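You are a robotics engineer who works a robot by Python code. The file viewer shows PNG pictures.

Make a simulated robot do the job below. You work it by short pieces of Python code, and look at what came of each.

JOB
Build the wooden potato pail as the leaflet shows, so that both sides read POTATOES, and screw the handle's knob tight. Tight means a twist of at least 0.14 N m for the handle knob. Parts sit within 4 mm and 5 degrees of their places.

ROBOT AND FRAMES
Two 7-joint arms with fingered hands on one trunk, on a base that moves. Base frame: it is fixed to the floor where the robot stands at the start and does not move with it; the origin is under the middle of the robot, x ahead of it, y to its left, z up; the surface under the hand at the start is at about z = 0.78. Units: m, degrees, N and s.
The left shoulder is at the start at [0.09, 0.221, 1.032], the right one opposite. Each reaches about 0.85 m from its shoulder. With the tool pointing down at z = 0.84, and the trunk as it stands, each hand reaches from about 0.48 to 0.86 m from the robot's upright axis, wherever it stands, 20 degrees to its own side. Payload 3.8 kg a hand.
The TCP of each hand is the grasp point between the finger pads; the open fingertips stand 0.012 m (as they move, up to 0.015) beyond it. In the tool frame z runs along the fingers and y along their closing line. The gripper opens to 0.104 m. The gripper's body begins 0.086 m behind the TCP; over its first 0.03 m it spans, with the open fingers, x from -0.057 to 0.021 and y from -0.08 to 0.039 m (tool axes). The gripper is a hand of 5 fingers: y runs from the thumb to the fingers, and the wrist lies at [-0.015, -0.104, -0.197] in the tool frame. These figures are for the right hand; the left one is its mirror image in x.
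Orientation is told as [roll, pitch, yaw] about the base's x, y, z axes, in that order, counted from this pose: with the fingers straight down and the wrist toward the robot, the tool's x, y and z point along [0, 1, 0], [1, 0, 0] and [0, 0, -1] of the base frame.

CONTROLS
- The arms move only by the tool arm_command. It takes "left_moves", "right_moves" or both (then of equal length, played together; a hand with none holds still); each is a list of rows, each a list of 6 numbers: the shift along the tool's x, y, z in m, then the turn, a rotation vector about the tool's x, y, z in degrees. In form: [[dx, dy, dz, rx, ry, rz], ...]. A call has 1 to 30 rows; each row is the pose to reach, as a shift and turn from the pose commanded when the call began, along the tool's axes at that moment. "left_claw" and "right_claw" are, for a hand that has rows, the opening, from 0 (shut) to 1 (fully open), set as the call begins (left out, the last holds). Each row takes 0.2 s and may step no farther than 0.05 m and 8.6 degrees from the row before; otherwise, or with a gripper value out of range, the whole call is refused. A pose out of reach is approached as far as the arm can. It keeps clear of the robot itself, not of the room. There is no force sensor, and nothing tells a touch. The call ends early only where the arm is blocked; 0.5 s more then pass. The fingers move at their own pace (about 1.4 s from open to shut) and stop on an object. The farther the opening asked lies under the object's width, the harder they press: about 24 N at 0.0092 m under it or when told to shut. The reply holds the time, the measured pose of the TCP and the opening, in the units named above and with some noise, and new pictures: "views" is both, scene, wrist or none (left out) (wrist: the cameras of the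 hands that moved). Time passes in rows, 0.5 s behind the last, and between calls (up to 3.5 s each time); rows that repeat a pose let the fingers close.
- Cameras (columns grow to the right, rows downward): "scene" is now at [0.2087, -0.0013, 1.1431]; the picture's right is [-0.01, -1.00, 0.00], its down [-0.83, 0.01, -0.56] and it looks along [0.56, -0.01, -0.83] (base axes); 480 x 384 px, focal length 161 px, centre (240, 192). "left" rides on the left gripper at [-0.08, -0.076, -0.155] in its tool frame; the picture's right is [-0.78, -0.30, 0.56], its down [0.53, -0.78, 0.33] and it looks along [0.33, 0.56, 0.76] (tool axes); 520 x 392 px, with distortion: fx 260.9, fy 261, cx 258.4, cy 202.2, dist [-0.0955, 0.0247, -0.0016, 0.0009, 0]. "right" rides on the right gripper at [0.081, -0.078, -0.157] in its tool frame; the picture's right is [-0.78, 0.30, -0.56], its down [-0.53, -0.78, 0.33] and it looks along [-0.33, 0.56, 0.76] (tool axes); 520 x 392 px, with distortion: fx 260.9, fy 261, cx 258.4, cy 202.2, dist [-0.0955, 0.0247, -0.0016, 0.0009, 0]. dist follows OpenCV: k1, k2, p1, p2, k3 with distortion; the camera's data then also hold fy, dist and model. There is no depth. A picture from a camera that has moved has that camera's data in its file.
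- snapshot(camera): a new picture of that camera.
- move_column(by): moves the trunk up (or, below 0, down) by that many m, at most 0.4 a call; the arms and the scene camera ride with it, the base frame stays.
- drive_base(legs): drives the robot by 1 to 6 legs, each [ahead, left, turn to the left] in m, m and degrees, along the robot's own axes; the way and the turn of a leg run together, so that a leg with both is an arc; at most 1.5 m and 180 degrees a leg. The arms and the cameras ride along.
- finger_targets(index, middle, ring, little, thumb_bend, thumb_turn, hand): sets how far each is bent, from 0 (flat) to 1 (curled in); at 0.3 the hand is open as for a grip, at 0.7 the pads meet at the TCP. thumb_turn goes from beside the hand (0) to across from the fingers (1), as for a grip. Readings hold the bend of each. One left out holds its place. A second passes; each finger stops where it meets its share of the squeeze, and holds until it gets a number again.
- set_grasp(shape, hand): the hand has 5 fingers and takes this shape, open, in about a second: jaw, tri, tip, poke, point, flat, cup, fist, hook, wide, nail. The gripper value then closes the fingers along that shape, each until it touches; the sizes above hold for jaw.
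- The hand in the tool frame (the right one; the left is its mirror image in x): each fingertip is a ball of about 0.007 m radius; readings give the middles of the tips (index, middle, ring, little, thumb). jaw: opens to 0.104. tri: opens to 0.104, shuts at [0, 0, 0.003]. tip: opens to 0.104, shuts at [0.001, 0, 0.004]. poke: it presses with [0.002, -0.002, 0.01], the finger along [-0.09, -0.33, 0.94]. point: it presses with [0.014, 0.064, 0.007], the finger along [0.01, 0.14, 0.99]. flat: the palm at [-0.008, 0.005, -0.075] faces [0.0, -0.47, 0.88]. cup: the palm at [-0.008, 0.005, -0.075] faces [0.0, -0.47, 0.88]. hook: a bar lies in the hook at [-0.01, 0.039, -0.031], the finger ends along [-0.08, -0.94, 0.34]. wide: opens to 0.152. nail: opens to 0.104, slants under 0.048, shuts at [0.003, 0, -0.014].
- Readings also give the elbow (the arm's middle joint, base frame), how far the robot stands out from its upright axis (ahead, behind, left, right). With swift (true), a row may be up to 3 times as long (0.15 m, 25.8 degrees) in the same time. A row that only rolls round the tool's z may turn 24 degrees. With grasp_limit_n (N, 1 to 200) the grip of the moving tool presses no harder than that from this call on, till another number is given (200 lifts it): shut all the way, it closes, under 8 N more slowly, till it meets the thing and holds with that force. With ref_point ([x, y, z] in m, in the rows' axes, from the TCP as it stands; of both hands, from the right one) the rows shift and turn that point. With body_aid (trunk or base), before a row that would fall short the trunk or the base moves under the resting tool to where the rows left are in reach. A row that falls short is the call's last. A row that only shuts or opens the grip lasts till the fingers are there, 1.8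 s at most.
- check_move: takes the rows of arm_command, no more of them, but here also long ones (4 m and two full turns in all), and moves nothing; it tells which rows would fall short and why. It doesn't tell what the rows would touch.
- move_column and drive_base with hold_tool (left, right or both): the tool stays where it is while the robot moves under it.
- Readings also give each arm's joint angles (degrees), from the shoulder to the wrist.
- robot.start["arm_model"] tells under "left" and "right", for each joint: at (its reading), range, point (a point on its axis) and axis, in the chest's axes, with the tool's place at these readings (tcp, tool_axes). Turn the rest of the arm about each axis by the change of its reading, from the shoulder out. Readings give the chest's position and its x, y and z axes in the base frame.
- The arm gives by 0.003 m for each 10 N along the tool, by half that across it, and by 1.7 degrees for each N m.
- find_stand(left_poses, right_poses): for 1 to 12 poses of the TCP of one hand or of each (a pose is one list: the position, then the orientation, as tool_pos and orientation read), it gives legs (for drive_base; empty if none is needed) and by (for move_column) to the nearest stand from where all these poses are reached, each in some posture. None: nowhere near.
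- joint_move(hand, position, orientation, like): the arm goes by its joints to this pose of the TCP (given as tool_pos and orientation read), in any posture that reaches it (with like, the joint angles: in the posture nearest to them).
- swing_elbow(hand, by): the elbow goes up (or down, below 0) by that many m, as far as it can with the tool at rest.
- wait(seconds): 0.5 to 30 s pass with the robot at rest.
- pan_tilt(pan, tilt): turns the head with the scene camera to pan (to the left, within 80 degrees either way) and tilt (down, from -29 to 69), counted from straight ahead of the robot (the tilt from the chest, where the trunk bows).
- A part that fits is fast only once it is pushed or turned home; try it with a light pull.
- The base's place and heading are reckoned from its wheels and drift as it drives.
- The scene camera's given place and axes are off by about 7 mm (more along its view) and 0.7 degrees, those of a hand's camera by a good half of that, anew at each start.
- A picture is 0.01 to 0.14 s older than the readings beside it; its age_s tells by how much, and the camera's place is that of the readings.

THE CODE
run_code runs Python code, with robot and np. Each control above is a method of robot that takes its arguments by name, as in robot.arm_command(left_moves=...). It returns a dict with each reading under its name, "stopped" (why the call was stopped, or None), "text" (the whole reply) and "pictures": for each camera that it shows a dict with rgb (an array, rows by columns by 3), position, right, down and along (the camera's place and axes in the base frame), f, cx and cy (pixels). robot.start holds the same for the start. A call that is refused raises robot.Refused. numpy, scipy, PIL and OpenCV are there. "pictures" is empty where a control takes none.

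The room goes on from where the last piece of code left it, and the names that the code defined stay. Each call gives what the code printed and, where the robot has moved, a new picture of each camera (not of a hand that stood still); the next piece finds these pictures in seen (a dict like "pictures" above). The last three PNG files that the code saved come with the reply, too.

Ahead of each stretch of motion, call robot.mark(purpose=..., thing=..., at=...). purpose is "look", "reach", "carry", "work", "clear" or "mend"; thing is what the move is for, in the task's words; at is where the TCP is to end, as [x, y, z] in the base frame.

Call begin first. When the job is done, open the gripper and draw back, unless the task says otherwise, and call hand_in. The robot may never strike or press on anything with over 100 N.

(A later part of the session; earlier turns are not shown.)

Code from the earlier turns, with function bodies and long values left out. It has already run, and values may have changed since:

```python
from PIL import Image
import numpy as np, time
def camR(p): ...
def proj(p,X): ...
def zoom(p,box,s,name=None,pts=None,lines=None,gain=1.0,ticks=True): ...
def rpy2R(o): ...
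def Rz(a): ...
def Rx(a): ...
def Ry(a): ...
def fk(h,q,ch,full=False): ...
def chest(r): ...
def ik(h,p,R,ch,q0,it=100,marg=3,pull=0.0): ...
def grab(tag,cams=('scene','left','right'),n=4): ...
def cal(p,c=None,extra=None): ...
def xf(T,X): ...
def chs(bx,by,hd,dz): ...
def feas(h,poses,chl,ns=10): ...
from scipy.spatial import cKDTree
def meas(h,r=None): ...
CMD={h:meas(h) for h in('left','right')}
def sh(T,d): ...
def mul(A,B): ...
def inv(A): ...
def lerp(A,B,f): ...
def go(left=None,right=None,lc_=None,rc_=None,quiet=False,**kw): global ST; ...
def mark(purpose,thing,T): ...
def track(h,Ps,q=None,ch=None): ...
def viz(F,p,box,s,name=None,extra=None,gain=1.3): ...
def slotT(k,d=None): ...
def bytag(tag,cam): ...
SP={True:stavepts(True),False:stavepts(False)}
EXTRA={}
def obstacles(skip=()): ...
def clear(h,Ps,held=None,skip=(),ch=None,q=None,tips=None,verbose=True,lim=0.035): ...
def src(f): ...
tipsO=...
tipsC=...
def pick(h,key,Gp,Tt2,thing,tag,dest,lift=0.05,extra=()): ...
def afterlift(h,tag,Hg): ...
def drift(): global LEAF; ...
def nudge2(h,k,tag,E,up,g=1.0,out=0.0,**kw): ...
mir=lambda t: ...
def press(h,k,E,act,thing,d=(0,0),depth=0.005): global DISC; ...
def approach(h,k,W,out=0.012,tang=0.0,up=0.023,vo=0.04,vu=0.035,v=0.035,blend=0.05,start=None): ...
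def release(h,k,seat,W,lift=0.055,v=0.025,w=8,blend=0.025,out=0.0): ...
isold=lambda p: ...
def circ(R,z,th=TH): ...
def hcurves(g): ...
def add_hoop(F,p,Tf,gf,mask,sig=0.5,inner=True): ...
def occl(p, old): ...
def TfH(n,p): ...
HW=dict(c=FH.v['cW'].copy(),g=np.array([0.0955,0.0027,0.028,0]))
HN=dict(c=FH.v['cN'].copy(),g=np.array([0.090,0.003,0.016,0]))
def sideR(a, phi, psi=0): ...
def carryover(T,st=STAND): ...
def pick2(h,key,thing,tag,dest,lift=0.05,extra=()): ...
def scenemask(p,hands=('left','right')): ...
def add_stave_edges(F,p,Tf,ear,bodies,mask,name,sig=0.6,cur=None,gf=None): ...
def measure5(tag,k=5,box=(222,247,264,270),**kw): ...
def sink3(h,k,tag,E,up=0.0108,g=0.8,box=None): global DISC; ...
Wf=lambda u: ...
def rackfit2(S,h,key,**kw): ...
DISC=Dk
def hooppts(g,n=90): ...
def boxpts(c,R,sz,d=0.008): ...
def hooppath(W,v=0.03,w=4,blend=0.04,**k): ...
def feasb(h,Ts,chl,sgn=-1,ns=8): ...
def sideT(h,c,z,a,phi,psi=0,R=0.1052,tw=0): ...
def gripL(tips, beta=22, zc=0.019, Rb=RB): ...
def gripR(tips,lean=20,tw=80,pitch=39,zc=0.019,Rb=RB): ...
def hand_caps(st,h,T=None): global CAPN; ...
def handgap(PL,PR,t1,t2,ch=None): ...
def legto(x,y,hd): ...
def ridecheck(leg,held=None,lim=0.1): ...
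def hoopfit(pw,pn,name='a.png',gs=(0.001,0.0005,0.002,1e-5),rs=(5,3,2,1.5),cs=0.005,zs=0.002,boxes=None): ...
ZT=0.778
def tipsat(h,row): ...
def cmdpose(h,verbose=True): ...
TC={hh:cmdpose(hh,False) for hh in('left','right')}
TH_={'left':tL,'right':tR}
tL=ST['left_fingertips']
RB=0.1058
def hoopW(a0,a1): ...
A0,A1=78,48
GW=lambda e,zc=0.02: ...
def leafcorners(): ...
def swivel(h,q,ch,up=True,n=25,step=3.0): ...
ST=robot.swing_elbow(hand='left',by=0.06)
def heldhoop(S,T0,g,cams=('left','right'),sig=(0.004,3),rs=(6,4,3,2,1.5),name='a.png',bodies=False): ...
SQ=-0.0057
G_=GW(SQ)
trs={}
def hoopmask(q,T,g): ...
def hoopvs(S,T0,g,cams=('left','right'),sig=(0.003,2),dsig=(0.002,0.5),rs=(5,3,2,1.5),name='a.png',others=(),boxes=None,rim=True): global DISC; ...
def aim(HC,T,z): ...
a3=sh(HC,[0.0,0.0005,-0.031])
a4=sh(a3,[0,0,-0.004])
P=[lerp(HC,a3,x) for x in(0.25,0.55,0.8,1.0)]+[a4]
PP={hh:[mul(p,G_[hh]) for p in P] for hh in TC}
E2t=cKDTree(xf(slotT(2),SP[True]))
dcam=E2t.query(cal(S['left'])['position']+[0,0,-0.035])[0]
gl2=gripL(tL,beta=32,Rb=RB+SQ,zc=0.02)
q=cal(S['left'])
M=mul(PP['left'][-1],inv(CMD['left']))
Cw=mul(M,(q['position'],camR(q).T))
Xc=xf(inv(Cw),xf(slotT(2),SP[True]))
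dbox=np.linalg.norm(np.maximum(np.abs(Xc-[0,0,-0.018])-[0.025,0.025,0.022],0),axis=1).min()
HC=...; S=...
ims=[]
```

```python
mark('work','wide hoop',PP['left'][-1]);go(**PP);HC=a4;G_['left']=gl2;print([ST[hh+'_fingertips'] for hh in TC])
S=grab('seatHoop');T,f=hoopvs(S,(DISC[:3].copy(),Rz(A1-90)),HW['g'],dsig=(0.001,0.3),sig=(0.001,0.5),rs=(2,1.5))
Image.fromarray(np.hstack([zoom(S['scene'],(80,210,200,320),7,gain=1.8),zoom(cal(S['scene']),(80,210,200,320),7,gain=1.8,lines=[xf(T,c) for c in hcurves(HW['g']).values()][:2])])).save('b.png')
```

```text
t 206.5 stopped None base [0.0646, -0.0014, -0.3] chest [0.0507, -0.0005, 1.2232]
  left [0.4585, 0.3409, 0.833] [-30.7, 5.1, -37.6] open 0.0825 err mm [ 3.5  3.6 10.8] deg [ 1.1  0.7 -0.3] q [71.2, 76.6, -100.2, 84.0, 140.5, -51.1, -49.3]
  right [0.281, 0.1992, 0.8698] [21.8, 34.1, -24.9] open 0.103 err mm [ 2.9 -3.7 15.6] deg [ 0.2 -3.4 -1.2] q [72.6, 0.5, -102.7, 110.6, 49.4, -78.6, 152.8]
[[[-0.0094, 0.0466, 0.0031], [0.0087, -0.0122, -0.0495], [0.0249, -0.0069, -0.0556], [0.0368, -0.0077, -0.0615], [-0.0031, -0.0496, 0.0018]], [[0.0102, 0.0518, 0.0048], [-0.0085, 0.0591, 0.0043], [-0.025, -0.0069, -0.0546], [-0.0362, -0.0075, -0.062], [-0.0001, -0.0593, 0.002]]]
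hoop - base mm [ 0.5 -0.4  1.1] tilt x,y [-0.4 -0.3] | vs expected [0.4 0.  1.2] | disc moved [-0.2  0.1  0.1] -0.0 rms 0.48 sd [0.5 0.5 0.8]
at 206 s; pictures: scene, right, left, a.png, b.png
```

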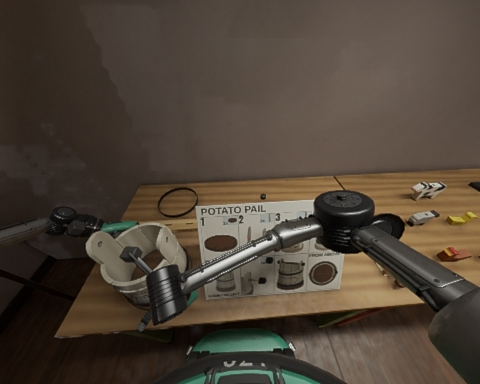

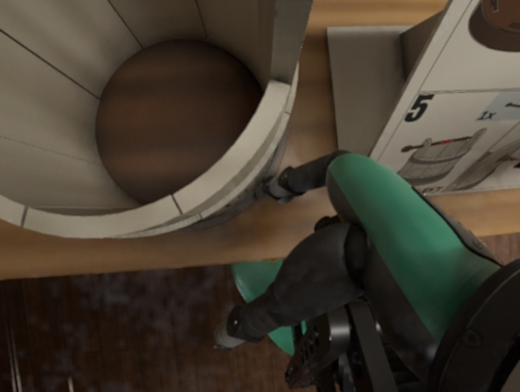

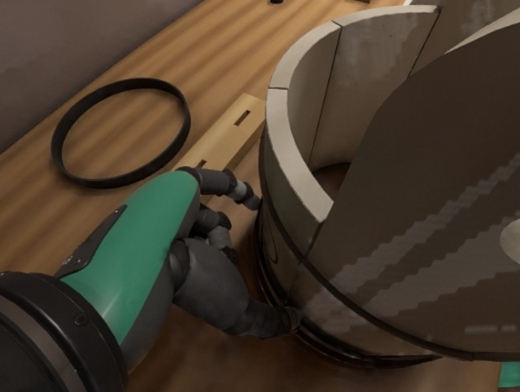

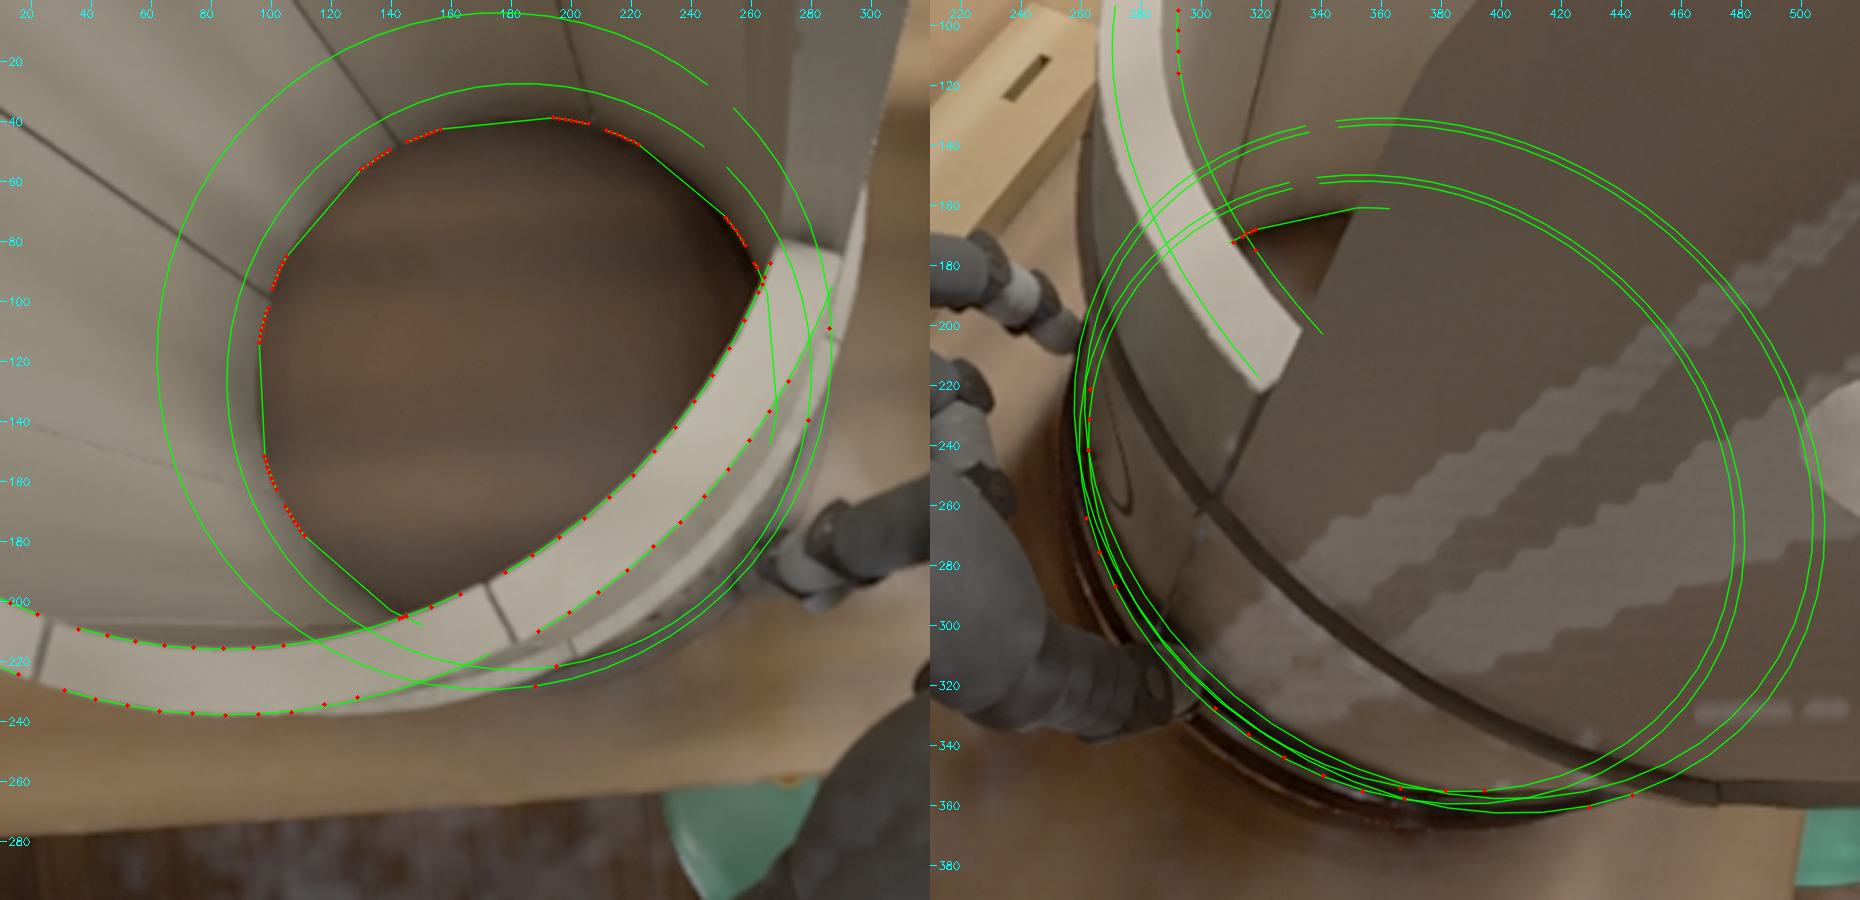

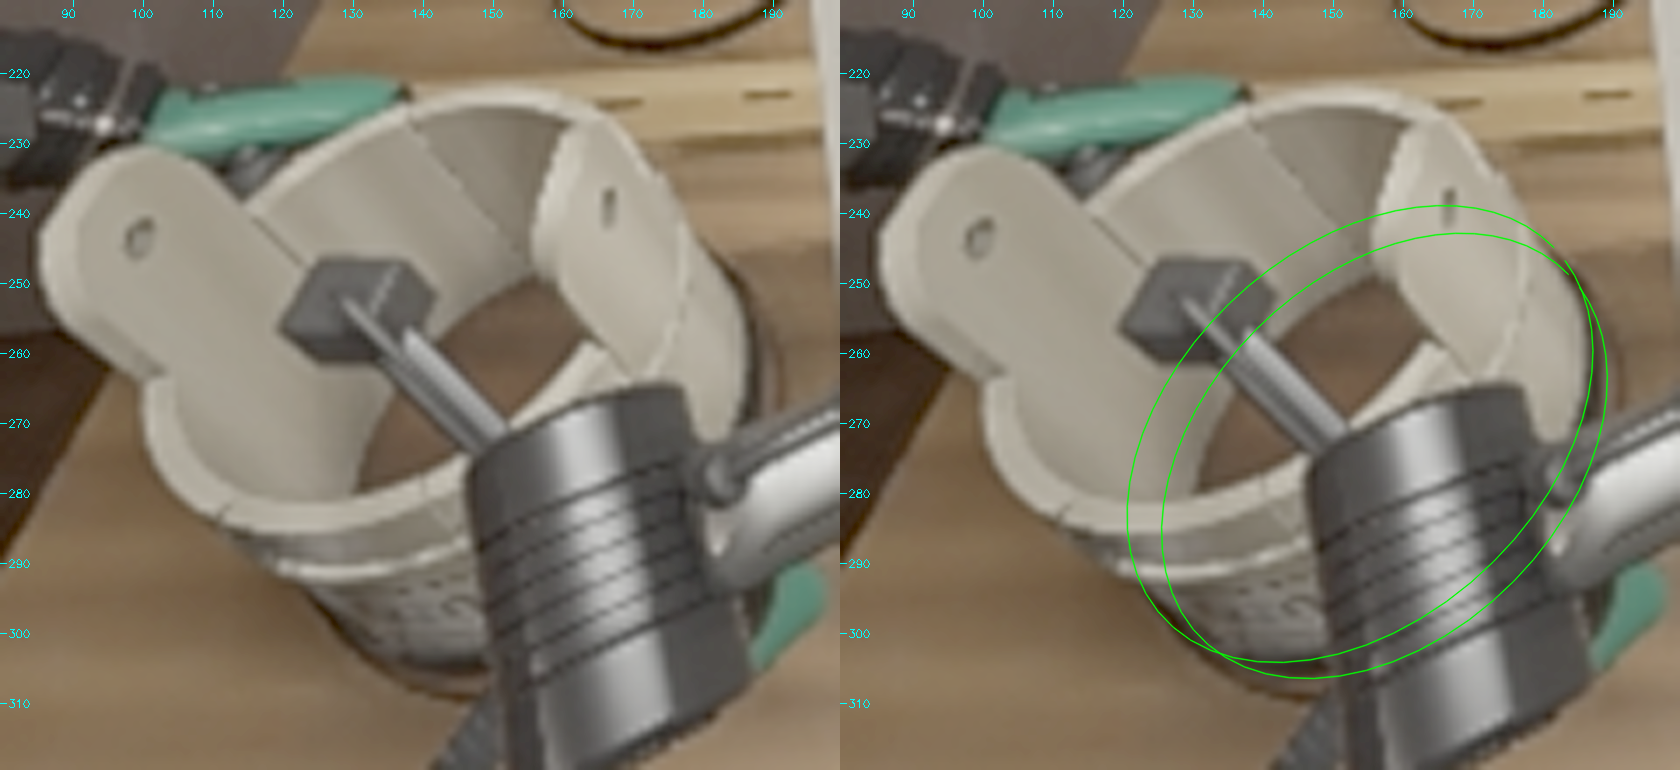

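```python
for t in('lowHoop','seatHoop'):
    for hh in TC:
        p=bytag(t,hh);X=xf(meas(hh,p['st']),np.array(p['st'][hh+'_fingertips']))[[0,4] if hh=='left' else [0,1]]-DISC[:3];print(t,hh,'r',np.round(np.hypot(X[:,0],X[:,1])*1e3,1),'z',np.round(X[:,2]*1e3,1))
Image.fromarray(np.hstack([zoom(bytag(t,'left'),(230,170,430,385),4.4,gain=2.6) for t in('lowHoop','seatHoop')])).save('a.png')
Image.fromarray(np.hstack([zoom(bytag(t,'scene'),(110,235,200,320),10,gain=1.8) for t in('lowHoop','seatHoop')])).save('b.png')
```

```text
lowHoop left r [103.3 106.1] z [51.9 54.2]
lowHoop right r [104.  119.7] z [53.5 45.6]
seatHoop left r [104.7 104.4] z [28.6 35. ]
seatHoop right r [101.3 117.6] z [37.8 28.3]
at 206 s; pictures: a.png, b.png
```

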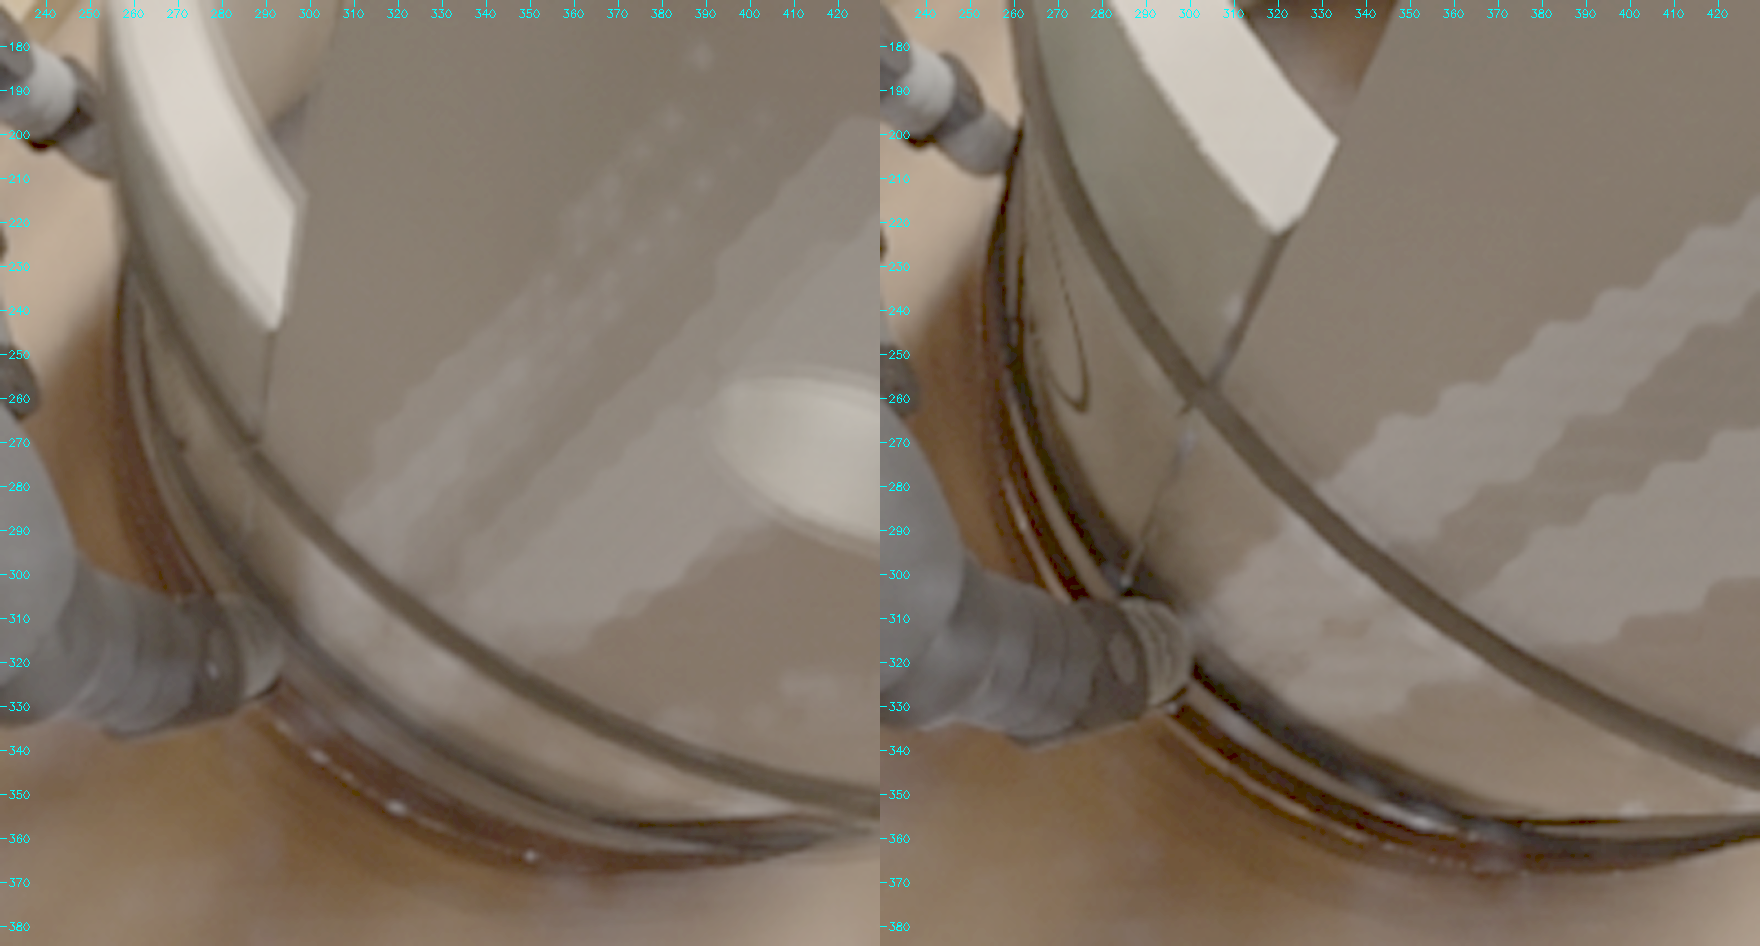

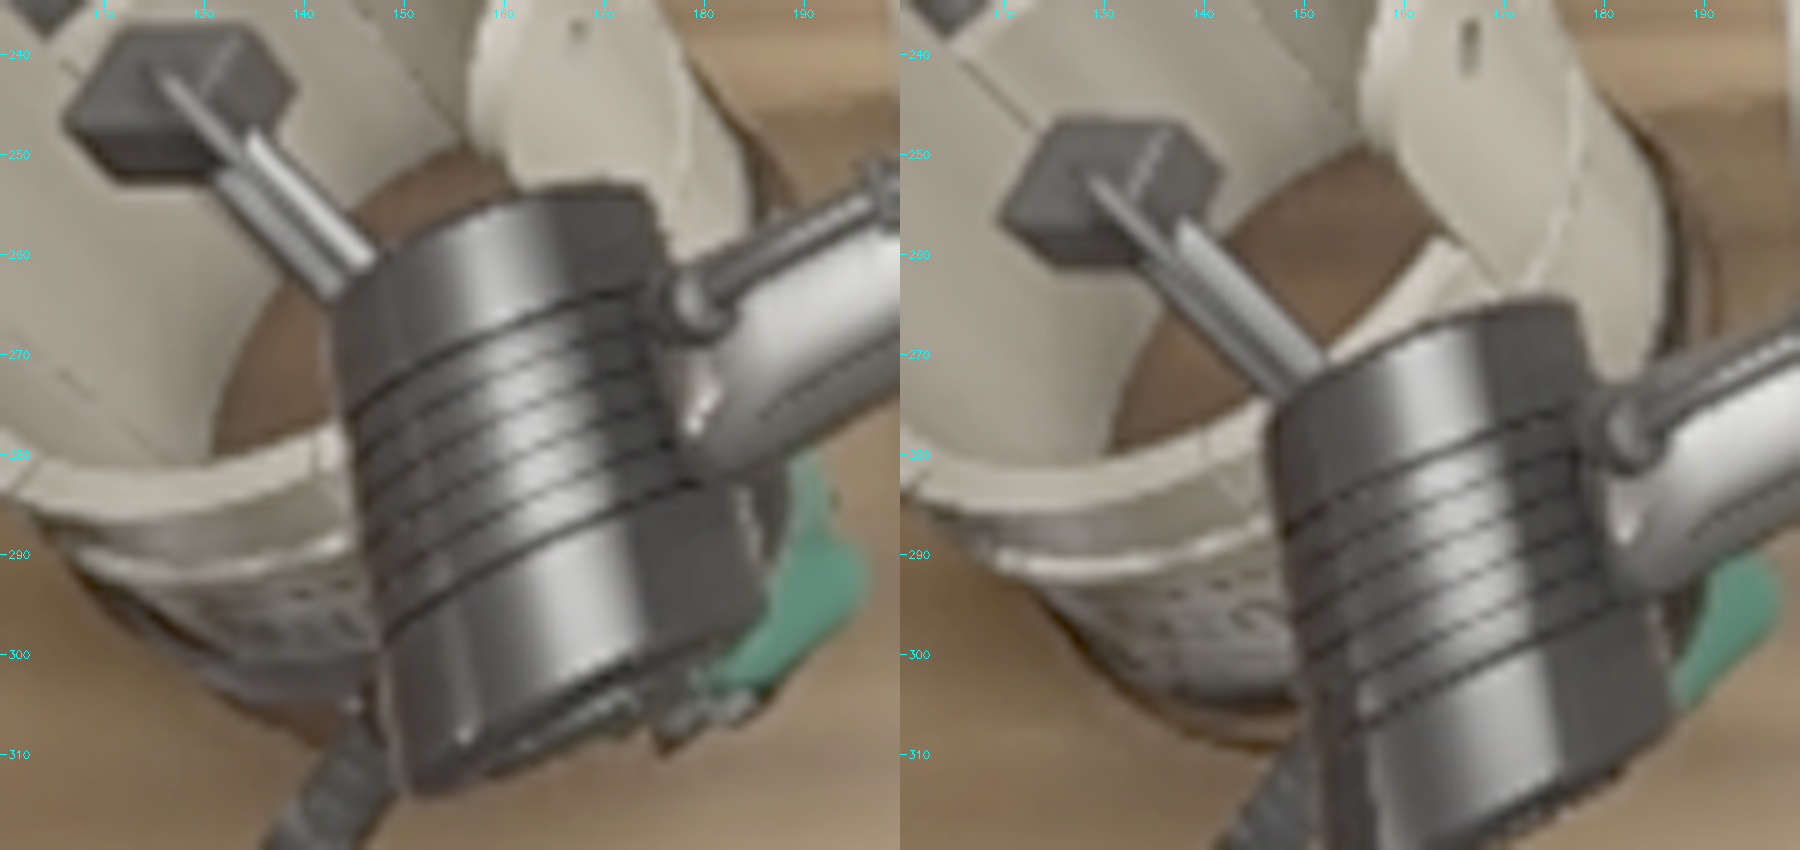

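```python
EXTRA['hoopW']=hooppts(HW['g'])+DISC[:3];EXTRA['hoopN']=hooppts(HN['g'])+np.r_[HN['c'],ZT]
gl=lambda e,z:mul(sh(HC,[0,0,z]),gripL(tL,beta=32,Rb=RB+e,zc=0.02));gr=lambda e,z:mul(sh(HC,[0,0,z]),GW(e)['right'])
seq=[(SQ,0.009),(SQ+0.003,0.018),(0.008,0.026),(0.02,0.038),(0.035,0.055)]
PL=[gl(*s_) for s_ in seq];PR=[gr(*s_) for s_ in seq]
RN=HN['g'][0]+HN['g'][1]/2
def gripN(a,zc=0.0115,roll=0,pitch=0):
    R=Rz(a)@Rx(roll)@rpy2R([0,pitch,180]);p=np.array([RN*np.cos(np.radians(a)),RN*np.sin(np.radians(a)),zc]);return (p-R@np.array([0,0,0.0035]),R)
N0=(np.r_[HN['c'],ZT],np.eye(3));ch=chest(ST)
for a in(120,135,150):
    for a1 in(2,47):
        Gn=gripN(a);Ts=[mul(N0,Gn)]+[mul((DISC[:3]+[0,0,z],Rz(a1-a)),gripN(a,pitch=pt)) for z in(0.24,0.147) for pt in(0,-15)]
        m,q=feasb('left',Ts,[ch]);print(a,a1,np.round(m),np.round(q[0,0]),np.round(q[0,-1]))
        clear('left',Ts[-2:],q=q[0,-2],tips=tipsC,lim=0.03)
    clear('left',Ts[:1],q=q[0,0],tips=tipsO,lim=0.03,skip=('hoopN',))
mark('clear','wide hoop',PL[-1]);go(left=PL,right=PR)
```

```text
120 2 [[-1.  2. -1.  6.  2.]] [ 69.  24. -42.   4.  91. -69. -97.] [ 105.   33. -128.   65.  136. -113. -154.]
left 2 rows; ik err 0.0 q end [ 103.   34. -125.   65.  134. -114. -153.] | slot0-f0 2@0, slot7-f1 15@0, slot1-f0 20@0
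120 47 [[-1.  9.  2. 16.  6.]] [ 62.  32. -50.  24.  98. -67. -87.] [  75.   63.  -79.   73.  129. -109. -118.]
left 2 rows; ik err 0.0 q end [  78.   63.  -84.   73.  130. -108. -118.] | slot1-f0 2@0, slot2-f0 13@0, slot0-f1 15@0
left 1 rows; ik err 0.0198 q end [ 62.  32. -49.  24.  97. -67. -87.] | table-f1 0@0, slot2-elbow 19@0
135 2 [[44.  2. -1.  6.  2.]] [ 56.  43. -58.  46. 102. -52. -63.] [ 105.   33. -128.   65.  136. -113. -154.]
left 2 rows; ik err 0.0 q end [ 103.   34. -125.   65.  134. -114. -153.] | slot0-f0 2@0, slot7-f1 15@0, slot1-f0 20@0
135 47 [[44.  8.  2. 16.  6.]] [ 56.  43. -60.  46. 103. -51. -63.] [  77.   63.  -81.   73.  129. -109. -118.]
left 2 rows; ik err 0.0 q end [  79.   63.  -85.   73.  131. -108. -119.] | slot1-f0 2@0, slot2-f0 13@0, slot0-f1 15@0
left 1 rows; ik err 0.0 q end [ 56.  43. -59.  46. 103. -52. -63.] | table-f0 0@0, rackL-thb2 21@0
150 2 [[64.  2. -1.  6.  2.]] [ 57.  53. -72.  66.  93. -36. -29.] [ 105.   33. -128.   65.  136. -113. -154.]
left 2 rows; ik err 0.0 q end [ 103.   34. -125.   65.  134. -114. -153.] | slot0-f0 2@0, slot7-f1 15@0, slot1-f0 20@0
150 47 [[64.  8.  2. 15.  6.]] [ 58.  53. -75.  66.  95. -35. -29.] [  78.   63.  -83.   73.  130. -109. -118.]
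left 2 rows; ik err 0.0 q end [  76.   63.  -81.   73.  129. -109. -118.] | slot1-f0 2@0, slot2-f0 13@0, slot0-f1 15@0
left 1 rows; ik err 0.0 q end [ 58.  53. -74.  66.  94. -35. -29.] | table-f1 0@0, rackL-thb 3@0, slot0-cam 25@0, slot1-cam 28@0
t 208.6 stopped None base [0.0645, -0.0013, -0.3] chest [0.0539, 0.0035, 1.2233]
  left [0.4857, 0.3708, 0.8782] [-31.1, 3.6, -37.2] open 0.0796 err mm [1.1 0.6 0.5] deg [-0.1 -0.2  0.1] q [74.3, 77.0, -95.8, 78.9, 140.3, -59.4, -48.1]
  right [0.2511, 0.1734, 0.9105] [19.7, 37.2, -25.0] open 0.1021 err mm [0.3 0.7 1.8] deg [-0.1  0.1 -0.1] q [74.0, 5.0, -98.2, 121.6, 54.6, -83.8, 154.7]
at 209 s; pictures: scene, right, left
```

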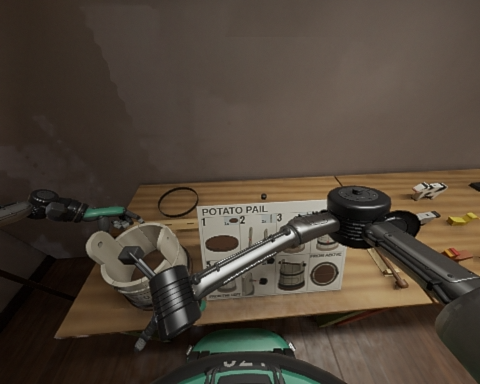

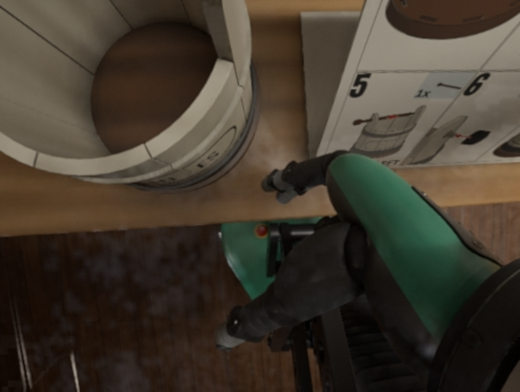

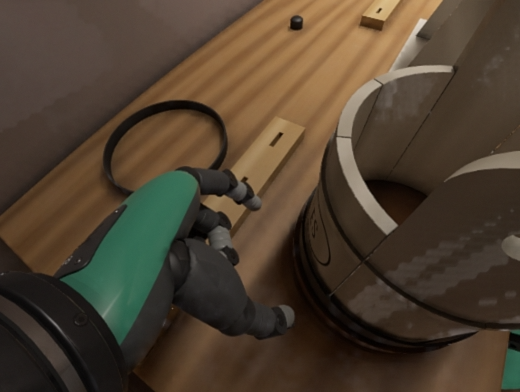

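```python
S=grab('offHoop');T0=(DISC[:3].copy(),np.eye(3))
T,f=hoopvs(S,T0,HW['g'],dsig=(0.001,0.3),sig=(0.002,1.5),rs=(3,2,1.5),name=None)
Lh=lambda T:[(xf(T,hcurves(HW['g'])[k]),ci) for k,ci in(('ob',0),('ot',2))]+[(circ(0.1041,0)+DISC[:3],3)]
ql=f.cam(S['left']);qr=f.cam(S['right'])
Image.fromarray(np.hstack([zoom(ql,(280,220,440,370),5.5,gain=2.4),zoom(ql,(280,220,440,370),5.5,gain=2.4,lines=Lh(T0))])).save('a.png')
Image.fromarray(np.hstack([zoom(qr,(130,60,280,200),6,gain=1.8),zoom(qr,(130,60,280,200),6,gain=1.8,lines=Lh(T0))])).save('b.png')
```

```text
hoop - base mm [-1.1 -0.1  2.8] tilt x,y [-2.7  0.5] | vs expected [-0.6 -0.8  2.5] | disc moved [ 0.4 -0.7 -0.3] 0.03 rms 0.48 sd [0.6 0.6 0.8]
at 209 s; pictures: a.png, b.png
```

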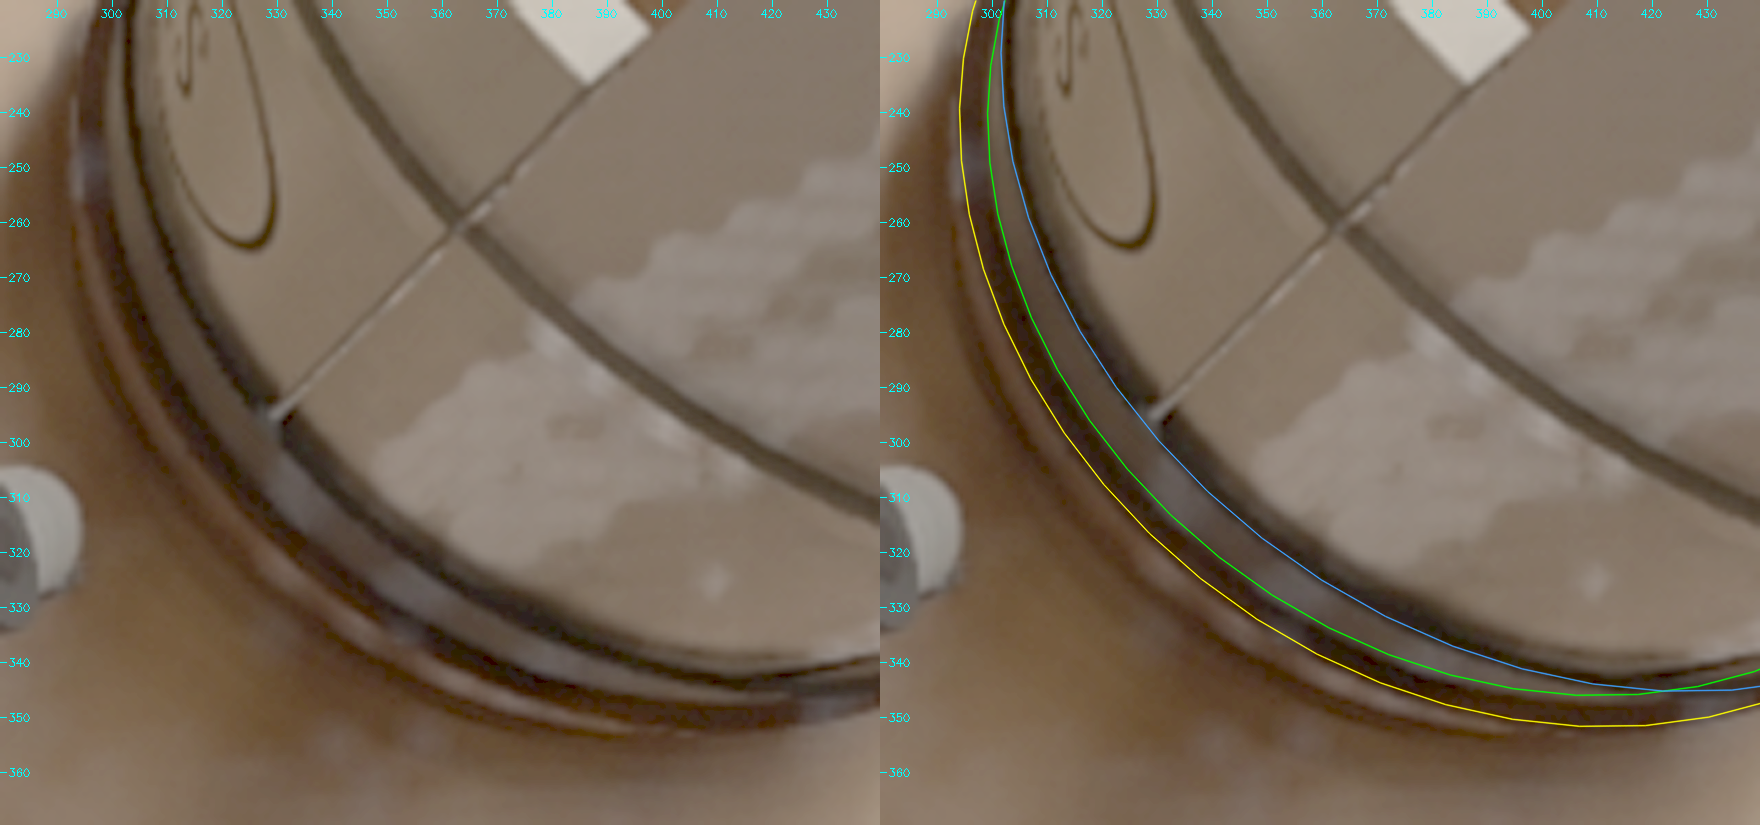

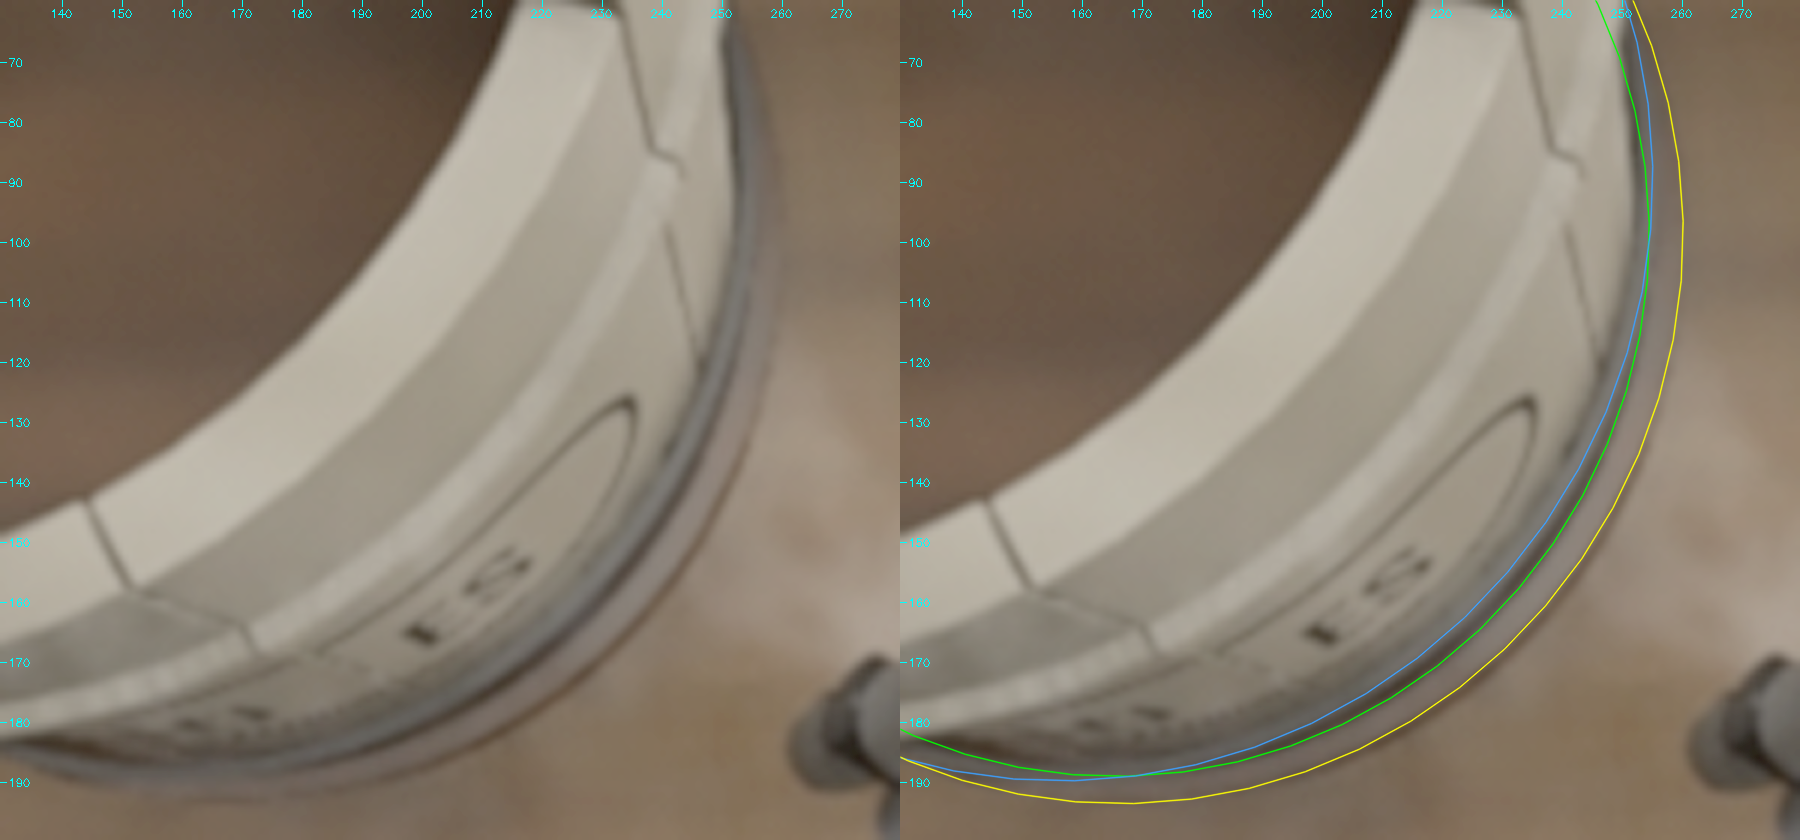

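```python
def gripN(a,zc=0.0115,roll=0,pitch=0):
    R=Rz(a)@Ry(pitch)@Rx(roll)@rpy2R([0,0,180]);p=np.array([RN*np.cos(np.radians(a)),RN*np.sin(np.radians(a)),zc]);return (p-R@np.array([0,0,0.0035]),R)
print('wrist for pitch +15',xf(gripN(0,pitch=15),[0.015,-0.104,-0.197]),'roll -15',xf(gripN(0,roll=-15),[0.015,-0.104,-0.197]))
b=ST['robot x, y, heading'];C=[chest(ST),chs(b[0],b[1],b[2],0.25)]
for roll in(-20,-10,0,10):
    m,q=feasb('left',[mul(N0,gripN(a,roll=roll)) for a in(120,135,145)],C[:1]);print('roll',roll,'pick',np.round(m))
    for a1 in(25,40,55,125,140):
        Ts=[mul((DISC[:3]+[0,0,z],np.eye(3)),gripN(a1,roll=roll,pitch=pt)) for z in(0.24,0.147) for pt in(0,12,24)]
        m,q=feasb('left',Ts,C,ns=6);b_,_=clear('left',Ts[3:4],q=q[0,3],tips=tipsC,verbose=False);print('   ',a1,np.round(m).tolist(),'ear',round(b_['slot2','hand'][0]*1e3),b_['slot2','hand'][2])
```

```text
wrist for pitch +15 [ 0.2438 -0.015   0.1783] roll -15 [0.1955 0.0374 0.2091]
roll -20 pick [[54. 71. 64.]]
    25 [[7.0, 2.0, -1.0, 12.0, 5.0, 2.0], [10.0, 3.0, -1.0, 18.0, 7.0, 2.0]] ear 16 f0
    40 [[15.0, 8.0, 2.0, 24.0, 13.0, 5.0], [19.0, 11.0, 2.0, 26.0, 16.0, 3.0]] ear 2 f0
    55 [[24.0, 20.0, 13.0, 35.0, 26.0, 17.0], [32.0, 24.0, 16.0, 39.0, 30.0, 15.0]] ear -4 f0
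    125 [[-1.0, -1.0, -1.0, -1.0, -1.0, 5.0], [-1.0, 2.0, 7.0, 6.0, 11.0, 8.0]] ear -8 f3
    140 [[-1.0, -1.0, -1.0, -1.0, -1.0, -1.0], [-1.0, -1.0, -1.0, -1.0, -1.0, -1.0]] ear 7 f3
roll -10 pick [[37. 61. 71.]]
    25 [[4.0, 2.0, -1.0, 12.0, 3.0, 2.0], [10.0, 2.0, -1.0, 16.0, 5.0, -1.0]] ear 27 f0
    40 [[10.0, 3.0, 2.0, 19.0, 11.0, 2.0], [16.0, 6.0, 2.0, 23.0, 12.0, 2.0]] ear 12 f0
    55 [[16.0, 11.0, 6.0, 27.0, 21.0, 11.0], [25.0, 17.0, 8.0, 31.0, 21.0, 9.0]] ear 1 f0
    125 [[-1.0, 3.0, 7.0, 2.0, 6.0, 11.0], [5.0, 8.0, 13.0, 12.0, 16.0, 11.0]] ear -9 f3
    140 [[-1.0, -1.0, -1.0, -1.0, -1.0, -1.0], [-1.0, -1.0, -1.0, 2.0, 6.0, 9.0]] ear -2 f3
roll 0 pick [[-1. 46. 60.]]
    25 [[2.0, 2.0, -1.0, 9.0, 2.0, -1.0], [8.0, 2.0, -1.0, 14.0, 3.0, -1.0]] ear 36 f0
    40 [[5.0, 2.0, -1.0, 13.0, 6.0, 2.0], [12.0, 4.0, 2.0, 20.0, 8.0, 2.0]] ear 21 f0
    55 [[9.0, 6.0, 2.0, 19.0, 13.0, 4.0], [14.0, 11.0, 2.0, 26.0, 15.0, 4.0]] ear 4 f0
    125 [[8.0, 10.0, 13.0, 9.0, 13.0, 18.0], [12.0, 15.0, 20.0, 18.0, 23.0, 12.0]] ear -9 f3
    140 [[-1.0, -1.0, -1.0, -1.0, -1.0, 5.0], [2.0, 3.0, 6.0, 8.0, 11.0, 11.0]] ear -7 f3
roll 10 pick [[-1. 14. 46.]]
    25 [[2.0, 2.0, -1.0, 7.0, 2.0, -1.0], [5.0, 2.0, -1.0, 12.0, 2.0, -1.0]] ear 42 f0
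    40 [[3.0, 2.0, -1.0, 8.0, 2.0, 2.0], [8.0, 2.0, -1.0, 13.0, 4.0, -1.0]] ear 26 f0
    55 [[5.0, 2.0, 2.0, 15.0, 8.0, 2.0], [12.0, 5.0, 2.0, 19.0, 10.0, 2.0]] ear 6 f0
    125 [[16.0, 17.0, 20.0, 17.0, 20.0, 24.0], [20.0, 23.0, 25.0, 26.0, 24.0, 14.0]] ear -9 f3
    140 [[5.0, 5.0, 6.0, 6.0, 8.0, 11.0], [9.0, 10.0, 13.0, 15.0, 18.0, 11.0]] ear -9 f3
at 209 s; pictures: none, as the robot has not moved
```

```python
S=grab('c2a')
from PIL import Image
Image.fromarray(np.clip(S['scene']['rgb'],0,255).astype(np.uint8)).resize((1440,1152),Image.LANCZOS).save('s.png')
Image.fromarray(np.hstack([np.clip(S[c]['rgb'],0,255).astype(np.uint8) for c in('left','right')])).resize((1872,706),Image.LANCZOS).save('lr.png')
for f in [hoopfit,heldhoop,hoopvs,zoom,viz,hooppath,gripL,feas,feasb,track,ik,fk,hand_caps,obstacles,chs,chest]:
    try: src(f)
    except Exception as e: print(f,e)
```

```text
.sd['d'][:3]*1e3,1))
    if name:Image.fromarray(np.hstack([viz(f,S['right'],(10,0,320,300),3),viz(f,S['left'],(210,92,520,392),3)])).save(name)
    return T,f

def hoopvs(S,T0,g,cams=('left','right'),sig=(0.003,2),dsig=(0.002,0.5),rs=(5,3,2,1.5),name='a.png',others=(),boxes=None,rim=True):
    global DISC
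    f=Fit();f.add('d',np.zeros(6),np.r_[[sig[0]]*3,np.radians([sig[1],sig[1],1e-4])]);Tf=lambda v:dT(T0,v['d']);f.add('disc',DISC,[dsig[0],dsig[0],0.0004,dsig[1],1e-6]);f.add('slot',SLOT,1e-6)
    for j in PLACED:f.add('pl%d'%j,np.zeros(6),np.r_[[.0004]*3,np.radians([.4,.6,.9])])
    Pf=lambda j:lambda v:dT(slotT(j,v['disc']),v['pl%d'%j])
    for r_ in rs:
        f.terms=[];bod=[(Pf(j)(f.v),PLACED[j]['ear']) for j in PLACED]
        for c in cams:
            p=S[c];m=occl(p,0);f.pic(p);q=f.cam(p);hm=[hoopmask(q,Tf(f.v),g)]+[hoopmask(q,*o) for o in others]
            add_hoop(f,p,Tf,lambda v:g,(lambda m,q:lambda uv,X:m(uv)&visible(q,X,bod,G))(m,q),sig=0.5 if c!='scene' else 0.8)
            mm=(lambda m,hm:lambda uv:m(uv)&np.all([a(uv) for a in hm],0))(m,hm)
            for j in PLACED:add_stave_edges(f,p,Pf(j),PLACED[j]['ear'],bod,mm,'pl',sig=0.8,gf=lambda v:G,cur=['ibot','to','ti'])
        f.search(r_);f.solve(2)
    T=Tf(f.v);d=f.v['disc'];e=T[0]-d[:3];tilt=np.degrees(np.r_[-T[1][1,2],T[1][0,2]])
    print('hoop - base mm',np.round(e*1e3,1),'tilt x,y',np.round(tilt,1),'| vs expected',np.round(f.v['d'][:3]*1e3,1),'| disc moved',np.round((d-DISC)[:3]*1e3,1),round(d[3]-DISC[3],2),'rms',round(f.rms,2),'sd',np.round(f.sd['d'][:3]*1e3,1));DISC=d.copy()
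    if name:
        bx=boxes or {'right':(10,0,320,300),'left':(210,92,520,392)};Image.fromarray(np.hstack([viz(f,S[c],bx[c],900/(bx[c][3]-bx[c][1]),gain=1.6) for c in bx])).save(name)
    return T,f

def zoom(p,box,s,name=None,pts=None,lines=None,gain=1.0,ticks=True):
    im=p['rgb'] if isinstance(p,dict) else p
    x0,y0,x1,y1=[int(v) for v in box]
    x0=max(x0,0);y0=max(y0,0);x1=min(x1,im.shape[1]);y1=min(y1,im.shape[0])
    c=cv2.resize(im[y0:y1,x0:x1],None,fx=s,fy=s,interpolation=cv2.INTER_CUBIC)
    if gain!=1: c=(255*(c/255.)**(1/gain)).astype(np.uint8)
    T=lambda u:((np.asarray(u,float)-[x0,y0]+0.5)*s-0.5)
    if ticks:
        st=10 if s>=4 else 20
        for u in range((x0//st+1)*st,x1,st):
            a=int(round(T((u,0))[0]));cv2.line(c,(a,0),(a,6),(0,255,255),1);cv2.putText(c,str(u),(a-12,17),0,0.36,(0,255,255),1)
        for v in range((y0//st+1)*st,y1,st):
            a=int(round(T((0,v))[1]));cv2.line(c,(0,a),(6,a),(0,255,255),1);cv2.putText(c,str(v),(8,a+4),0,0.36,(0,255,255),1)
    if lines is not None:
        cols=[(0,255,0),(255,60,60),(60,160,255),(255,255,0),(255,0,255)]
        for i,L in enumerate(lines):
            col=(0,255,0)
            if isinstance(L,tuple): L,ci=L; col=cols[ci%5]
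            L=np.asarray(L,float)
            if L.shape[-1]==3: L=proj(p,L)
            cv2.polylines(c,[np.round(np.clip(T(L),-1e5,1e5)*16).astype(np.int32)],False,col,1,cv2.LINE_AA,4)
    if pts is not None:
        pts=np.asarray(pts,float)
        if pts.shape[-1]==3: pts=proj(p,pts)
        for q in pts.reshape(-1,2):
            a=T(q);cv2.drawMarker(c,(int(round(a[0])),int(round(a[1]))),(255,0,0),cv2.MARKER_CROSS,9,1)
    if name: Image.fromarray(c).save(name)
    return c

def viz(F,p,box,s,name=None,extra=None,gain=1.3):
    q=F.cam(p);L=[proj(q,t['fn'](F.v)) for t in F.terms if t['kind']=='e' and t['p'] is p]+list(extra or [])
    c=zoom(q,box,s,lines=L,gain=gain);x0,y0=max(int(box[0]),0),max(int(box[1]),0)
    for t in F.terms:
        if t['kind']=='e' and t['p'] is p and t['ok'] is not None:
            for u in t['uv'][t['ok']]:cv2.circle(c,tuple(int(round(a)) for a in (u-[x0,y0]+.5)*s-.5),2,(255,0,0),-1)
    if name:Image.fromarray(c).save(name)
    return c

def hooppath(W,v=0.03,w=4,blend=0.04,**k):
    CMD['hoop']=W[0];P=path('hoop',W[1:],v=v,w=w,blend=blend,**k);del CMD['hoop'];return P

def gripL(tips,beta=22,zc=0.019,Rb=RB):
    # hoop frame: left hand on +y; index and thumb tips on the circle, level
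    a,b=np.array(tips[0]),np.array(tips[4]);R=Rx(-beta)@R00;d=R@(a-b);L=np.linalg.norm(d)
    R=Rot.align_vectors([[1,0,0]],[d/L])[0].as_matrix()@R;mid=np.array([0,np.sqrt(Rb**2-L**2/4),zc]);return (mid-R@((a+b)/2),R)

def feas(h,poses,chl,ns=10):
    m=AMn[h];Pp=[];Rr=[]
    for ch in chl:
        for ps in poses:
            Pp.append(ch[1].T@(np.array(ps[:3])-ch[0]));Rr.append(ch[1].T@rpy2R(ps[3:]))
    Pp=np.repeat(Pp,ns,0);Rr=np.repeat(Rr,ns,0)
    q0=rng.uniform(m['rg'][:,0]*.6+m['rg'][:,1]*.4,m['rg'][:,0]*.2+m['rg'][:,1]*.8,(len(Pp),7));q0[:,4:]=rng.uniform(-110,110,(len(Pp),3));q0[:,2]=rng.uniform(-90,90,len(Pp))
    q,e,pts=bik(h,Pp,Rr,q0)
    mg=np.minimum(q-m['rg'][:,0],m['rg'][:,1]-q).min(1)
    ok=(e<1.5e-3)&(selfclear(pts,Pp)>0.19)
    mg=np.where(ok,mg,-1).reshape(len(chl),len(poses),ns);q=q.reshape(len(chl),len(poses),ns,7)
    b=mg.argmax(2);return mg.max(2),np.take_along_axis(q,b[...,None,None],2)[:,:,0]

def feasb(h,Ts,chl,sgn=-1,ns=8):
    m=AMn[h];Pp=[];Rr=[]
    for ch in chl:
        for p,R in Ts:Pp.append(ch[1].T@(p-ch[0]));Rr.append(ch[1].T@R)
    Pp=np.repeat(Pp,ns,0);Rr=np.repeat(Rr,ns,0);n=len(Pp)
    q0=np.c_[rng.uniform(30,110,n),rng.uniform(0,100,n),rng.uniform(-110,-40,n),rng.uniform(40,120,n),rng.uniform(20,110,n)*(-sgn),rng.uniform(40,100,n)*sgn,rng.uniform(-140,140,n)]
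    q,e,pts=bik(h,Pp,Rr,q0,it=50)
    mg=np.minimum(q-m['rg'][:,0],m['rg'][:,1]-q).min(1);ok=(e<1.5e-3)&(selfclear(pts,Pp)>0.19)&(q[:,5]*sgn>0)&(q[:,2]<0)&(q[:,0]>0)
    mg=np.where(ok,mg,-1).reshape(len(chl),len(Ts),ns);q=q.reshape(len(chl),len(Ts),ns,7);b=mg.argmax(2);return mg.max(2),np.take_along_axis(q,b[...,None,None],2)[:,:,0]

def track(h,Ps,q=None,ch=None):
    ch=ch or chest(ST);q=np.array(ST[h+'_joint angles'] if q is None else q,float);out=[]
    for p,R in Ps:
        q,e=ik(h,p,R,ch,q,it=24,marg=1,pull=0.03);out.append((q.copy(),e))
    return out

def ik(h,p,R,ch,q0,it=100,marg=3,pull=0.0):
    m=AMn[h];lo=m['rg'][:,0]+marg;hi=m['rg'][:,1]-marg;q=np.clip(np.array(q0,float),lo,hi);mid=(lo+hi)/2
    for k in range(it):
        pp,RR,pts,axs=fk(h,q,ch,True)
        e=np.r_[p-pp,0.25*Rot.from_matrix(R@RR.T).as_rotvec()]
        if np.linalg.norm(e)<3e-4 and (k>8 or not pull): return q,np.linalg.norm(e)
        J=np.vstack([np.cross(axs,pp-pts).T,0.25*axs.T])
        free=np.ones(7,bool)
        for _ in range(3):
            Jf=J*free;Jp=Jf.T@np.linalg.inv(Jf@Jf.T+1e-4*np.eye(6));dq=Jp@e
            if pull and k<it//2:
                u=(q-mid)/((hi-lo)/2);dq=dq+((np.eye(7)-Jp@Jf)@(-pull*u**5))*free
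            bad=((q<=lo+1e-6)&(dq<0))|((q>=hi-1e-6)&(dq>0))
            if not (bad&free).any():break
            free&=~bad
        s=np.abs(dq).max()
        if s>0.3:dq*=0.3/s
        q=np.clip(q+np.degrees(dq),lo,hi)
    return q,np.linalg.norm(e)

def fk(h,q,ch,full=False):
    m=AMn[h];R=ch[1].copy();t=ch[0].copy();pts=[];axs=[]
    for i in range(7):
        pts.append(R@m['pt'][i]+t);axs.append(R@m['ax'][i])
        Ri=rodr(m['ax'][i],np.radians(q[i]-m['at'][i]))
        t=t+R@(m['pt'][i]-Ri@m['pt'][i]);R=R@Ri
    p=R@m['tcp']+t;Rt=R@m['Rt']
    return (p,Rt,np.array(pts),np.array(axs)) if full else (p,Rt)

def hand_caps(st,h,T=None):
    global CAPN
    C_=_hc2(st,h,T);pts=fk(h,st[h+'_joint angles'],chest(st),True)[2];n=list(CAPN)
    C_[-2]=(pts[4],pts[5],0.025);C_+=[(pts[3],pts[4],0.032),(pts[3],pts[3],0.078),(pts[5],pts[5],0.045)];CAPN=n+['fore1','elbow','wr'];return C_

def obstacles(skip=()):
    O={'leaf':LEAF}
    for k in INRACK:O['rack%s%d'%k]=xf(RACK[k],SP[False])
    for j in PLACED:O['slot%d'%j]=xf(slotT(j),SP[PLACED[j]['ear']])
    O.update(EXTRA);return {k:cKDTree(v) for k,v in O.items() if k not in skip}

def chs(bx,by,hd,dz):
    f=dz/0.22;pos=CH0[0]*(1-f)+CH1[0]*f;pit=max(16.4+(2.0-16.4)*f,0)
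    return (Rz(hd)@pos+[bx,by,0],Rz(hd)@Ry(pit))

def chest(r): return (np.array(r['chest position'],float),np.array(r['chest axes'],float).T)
at 209 s; pictures: s.png, lr.png
```

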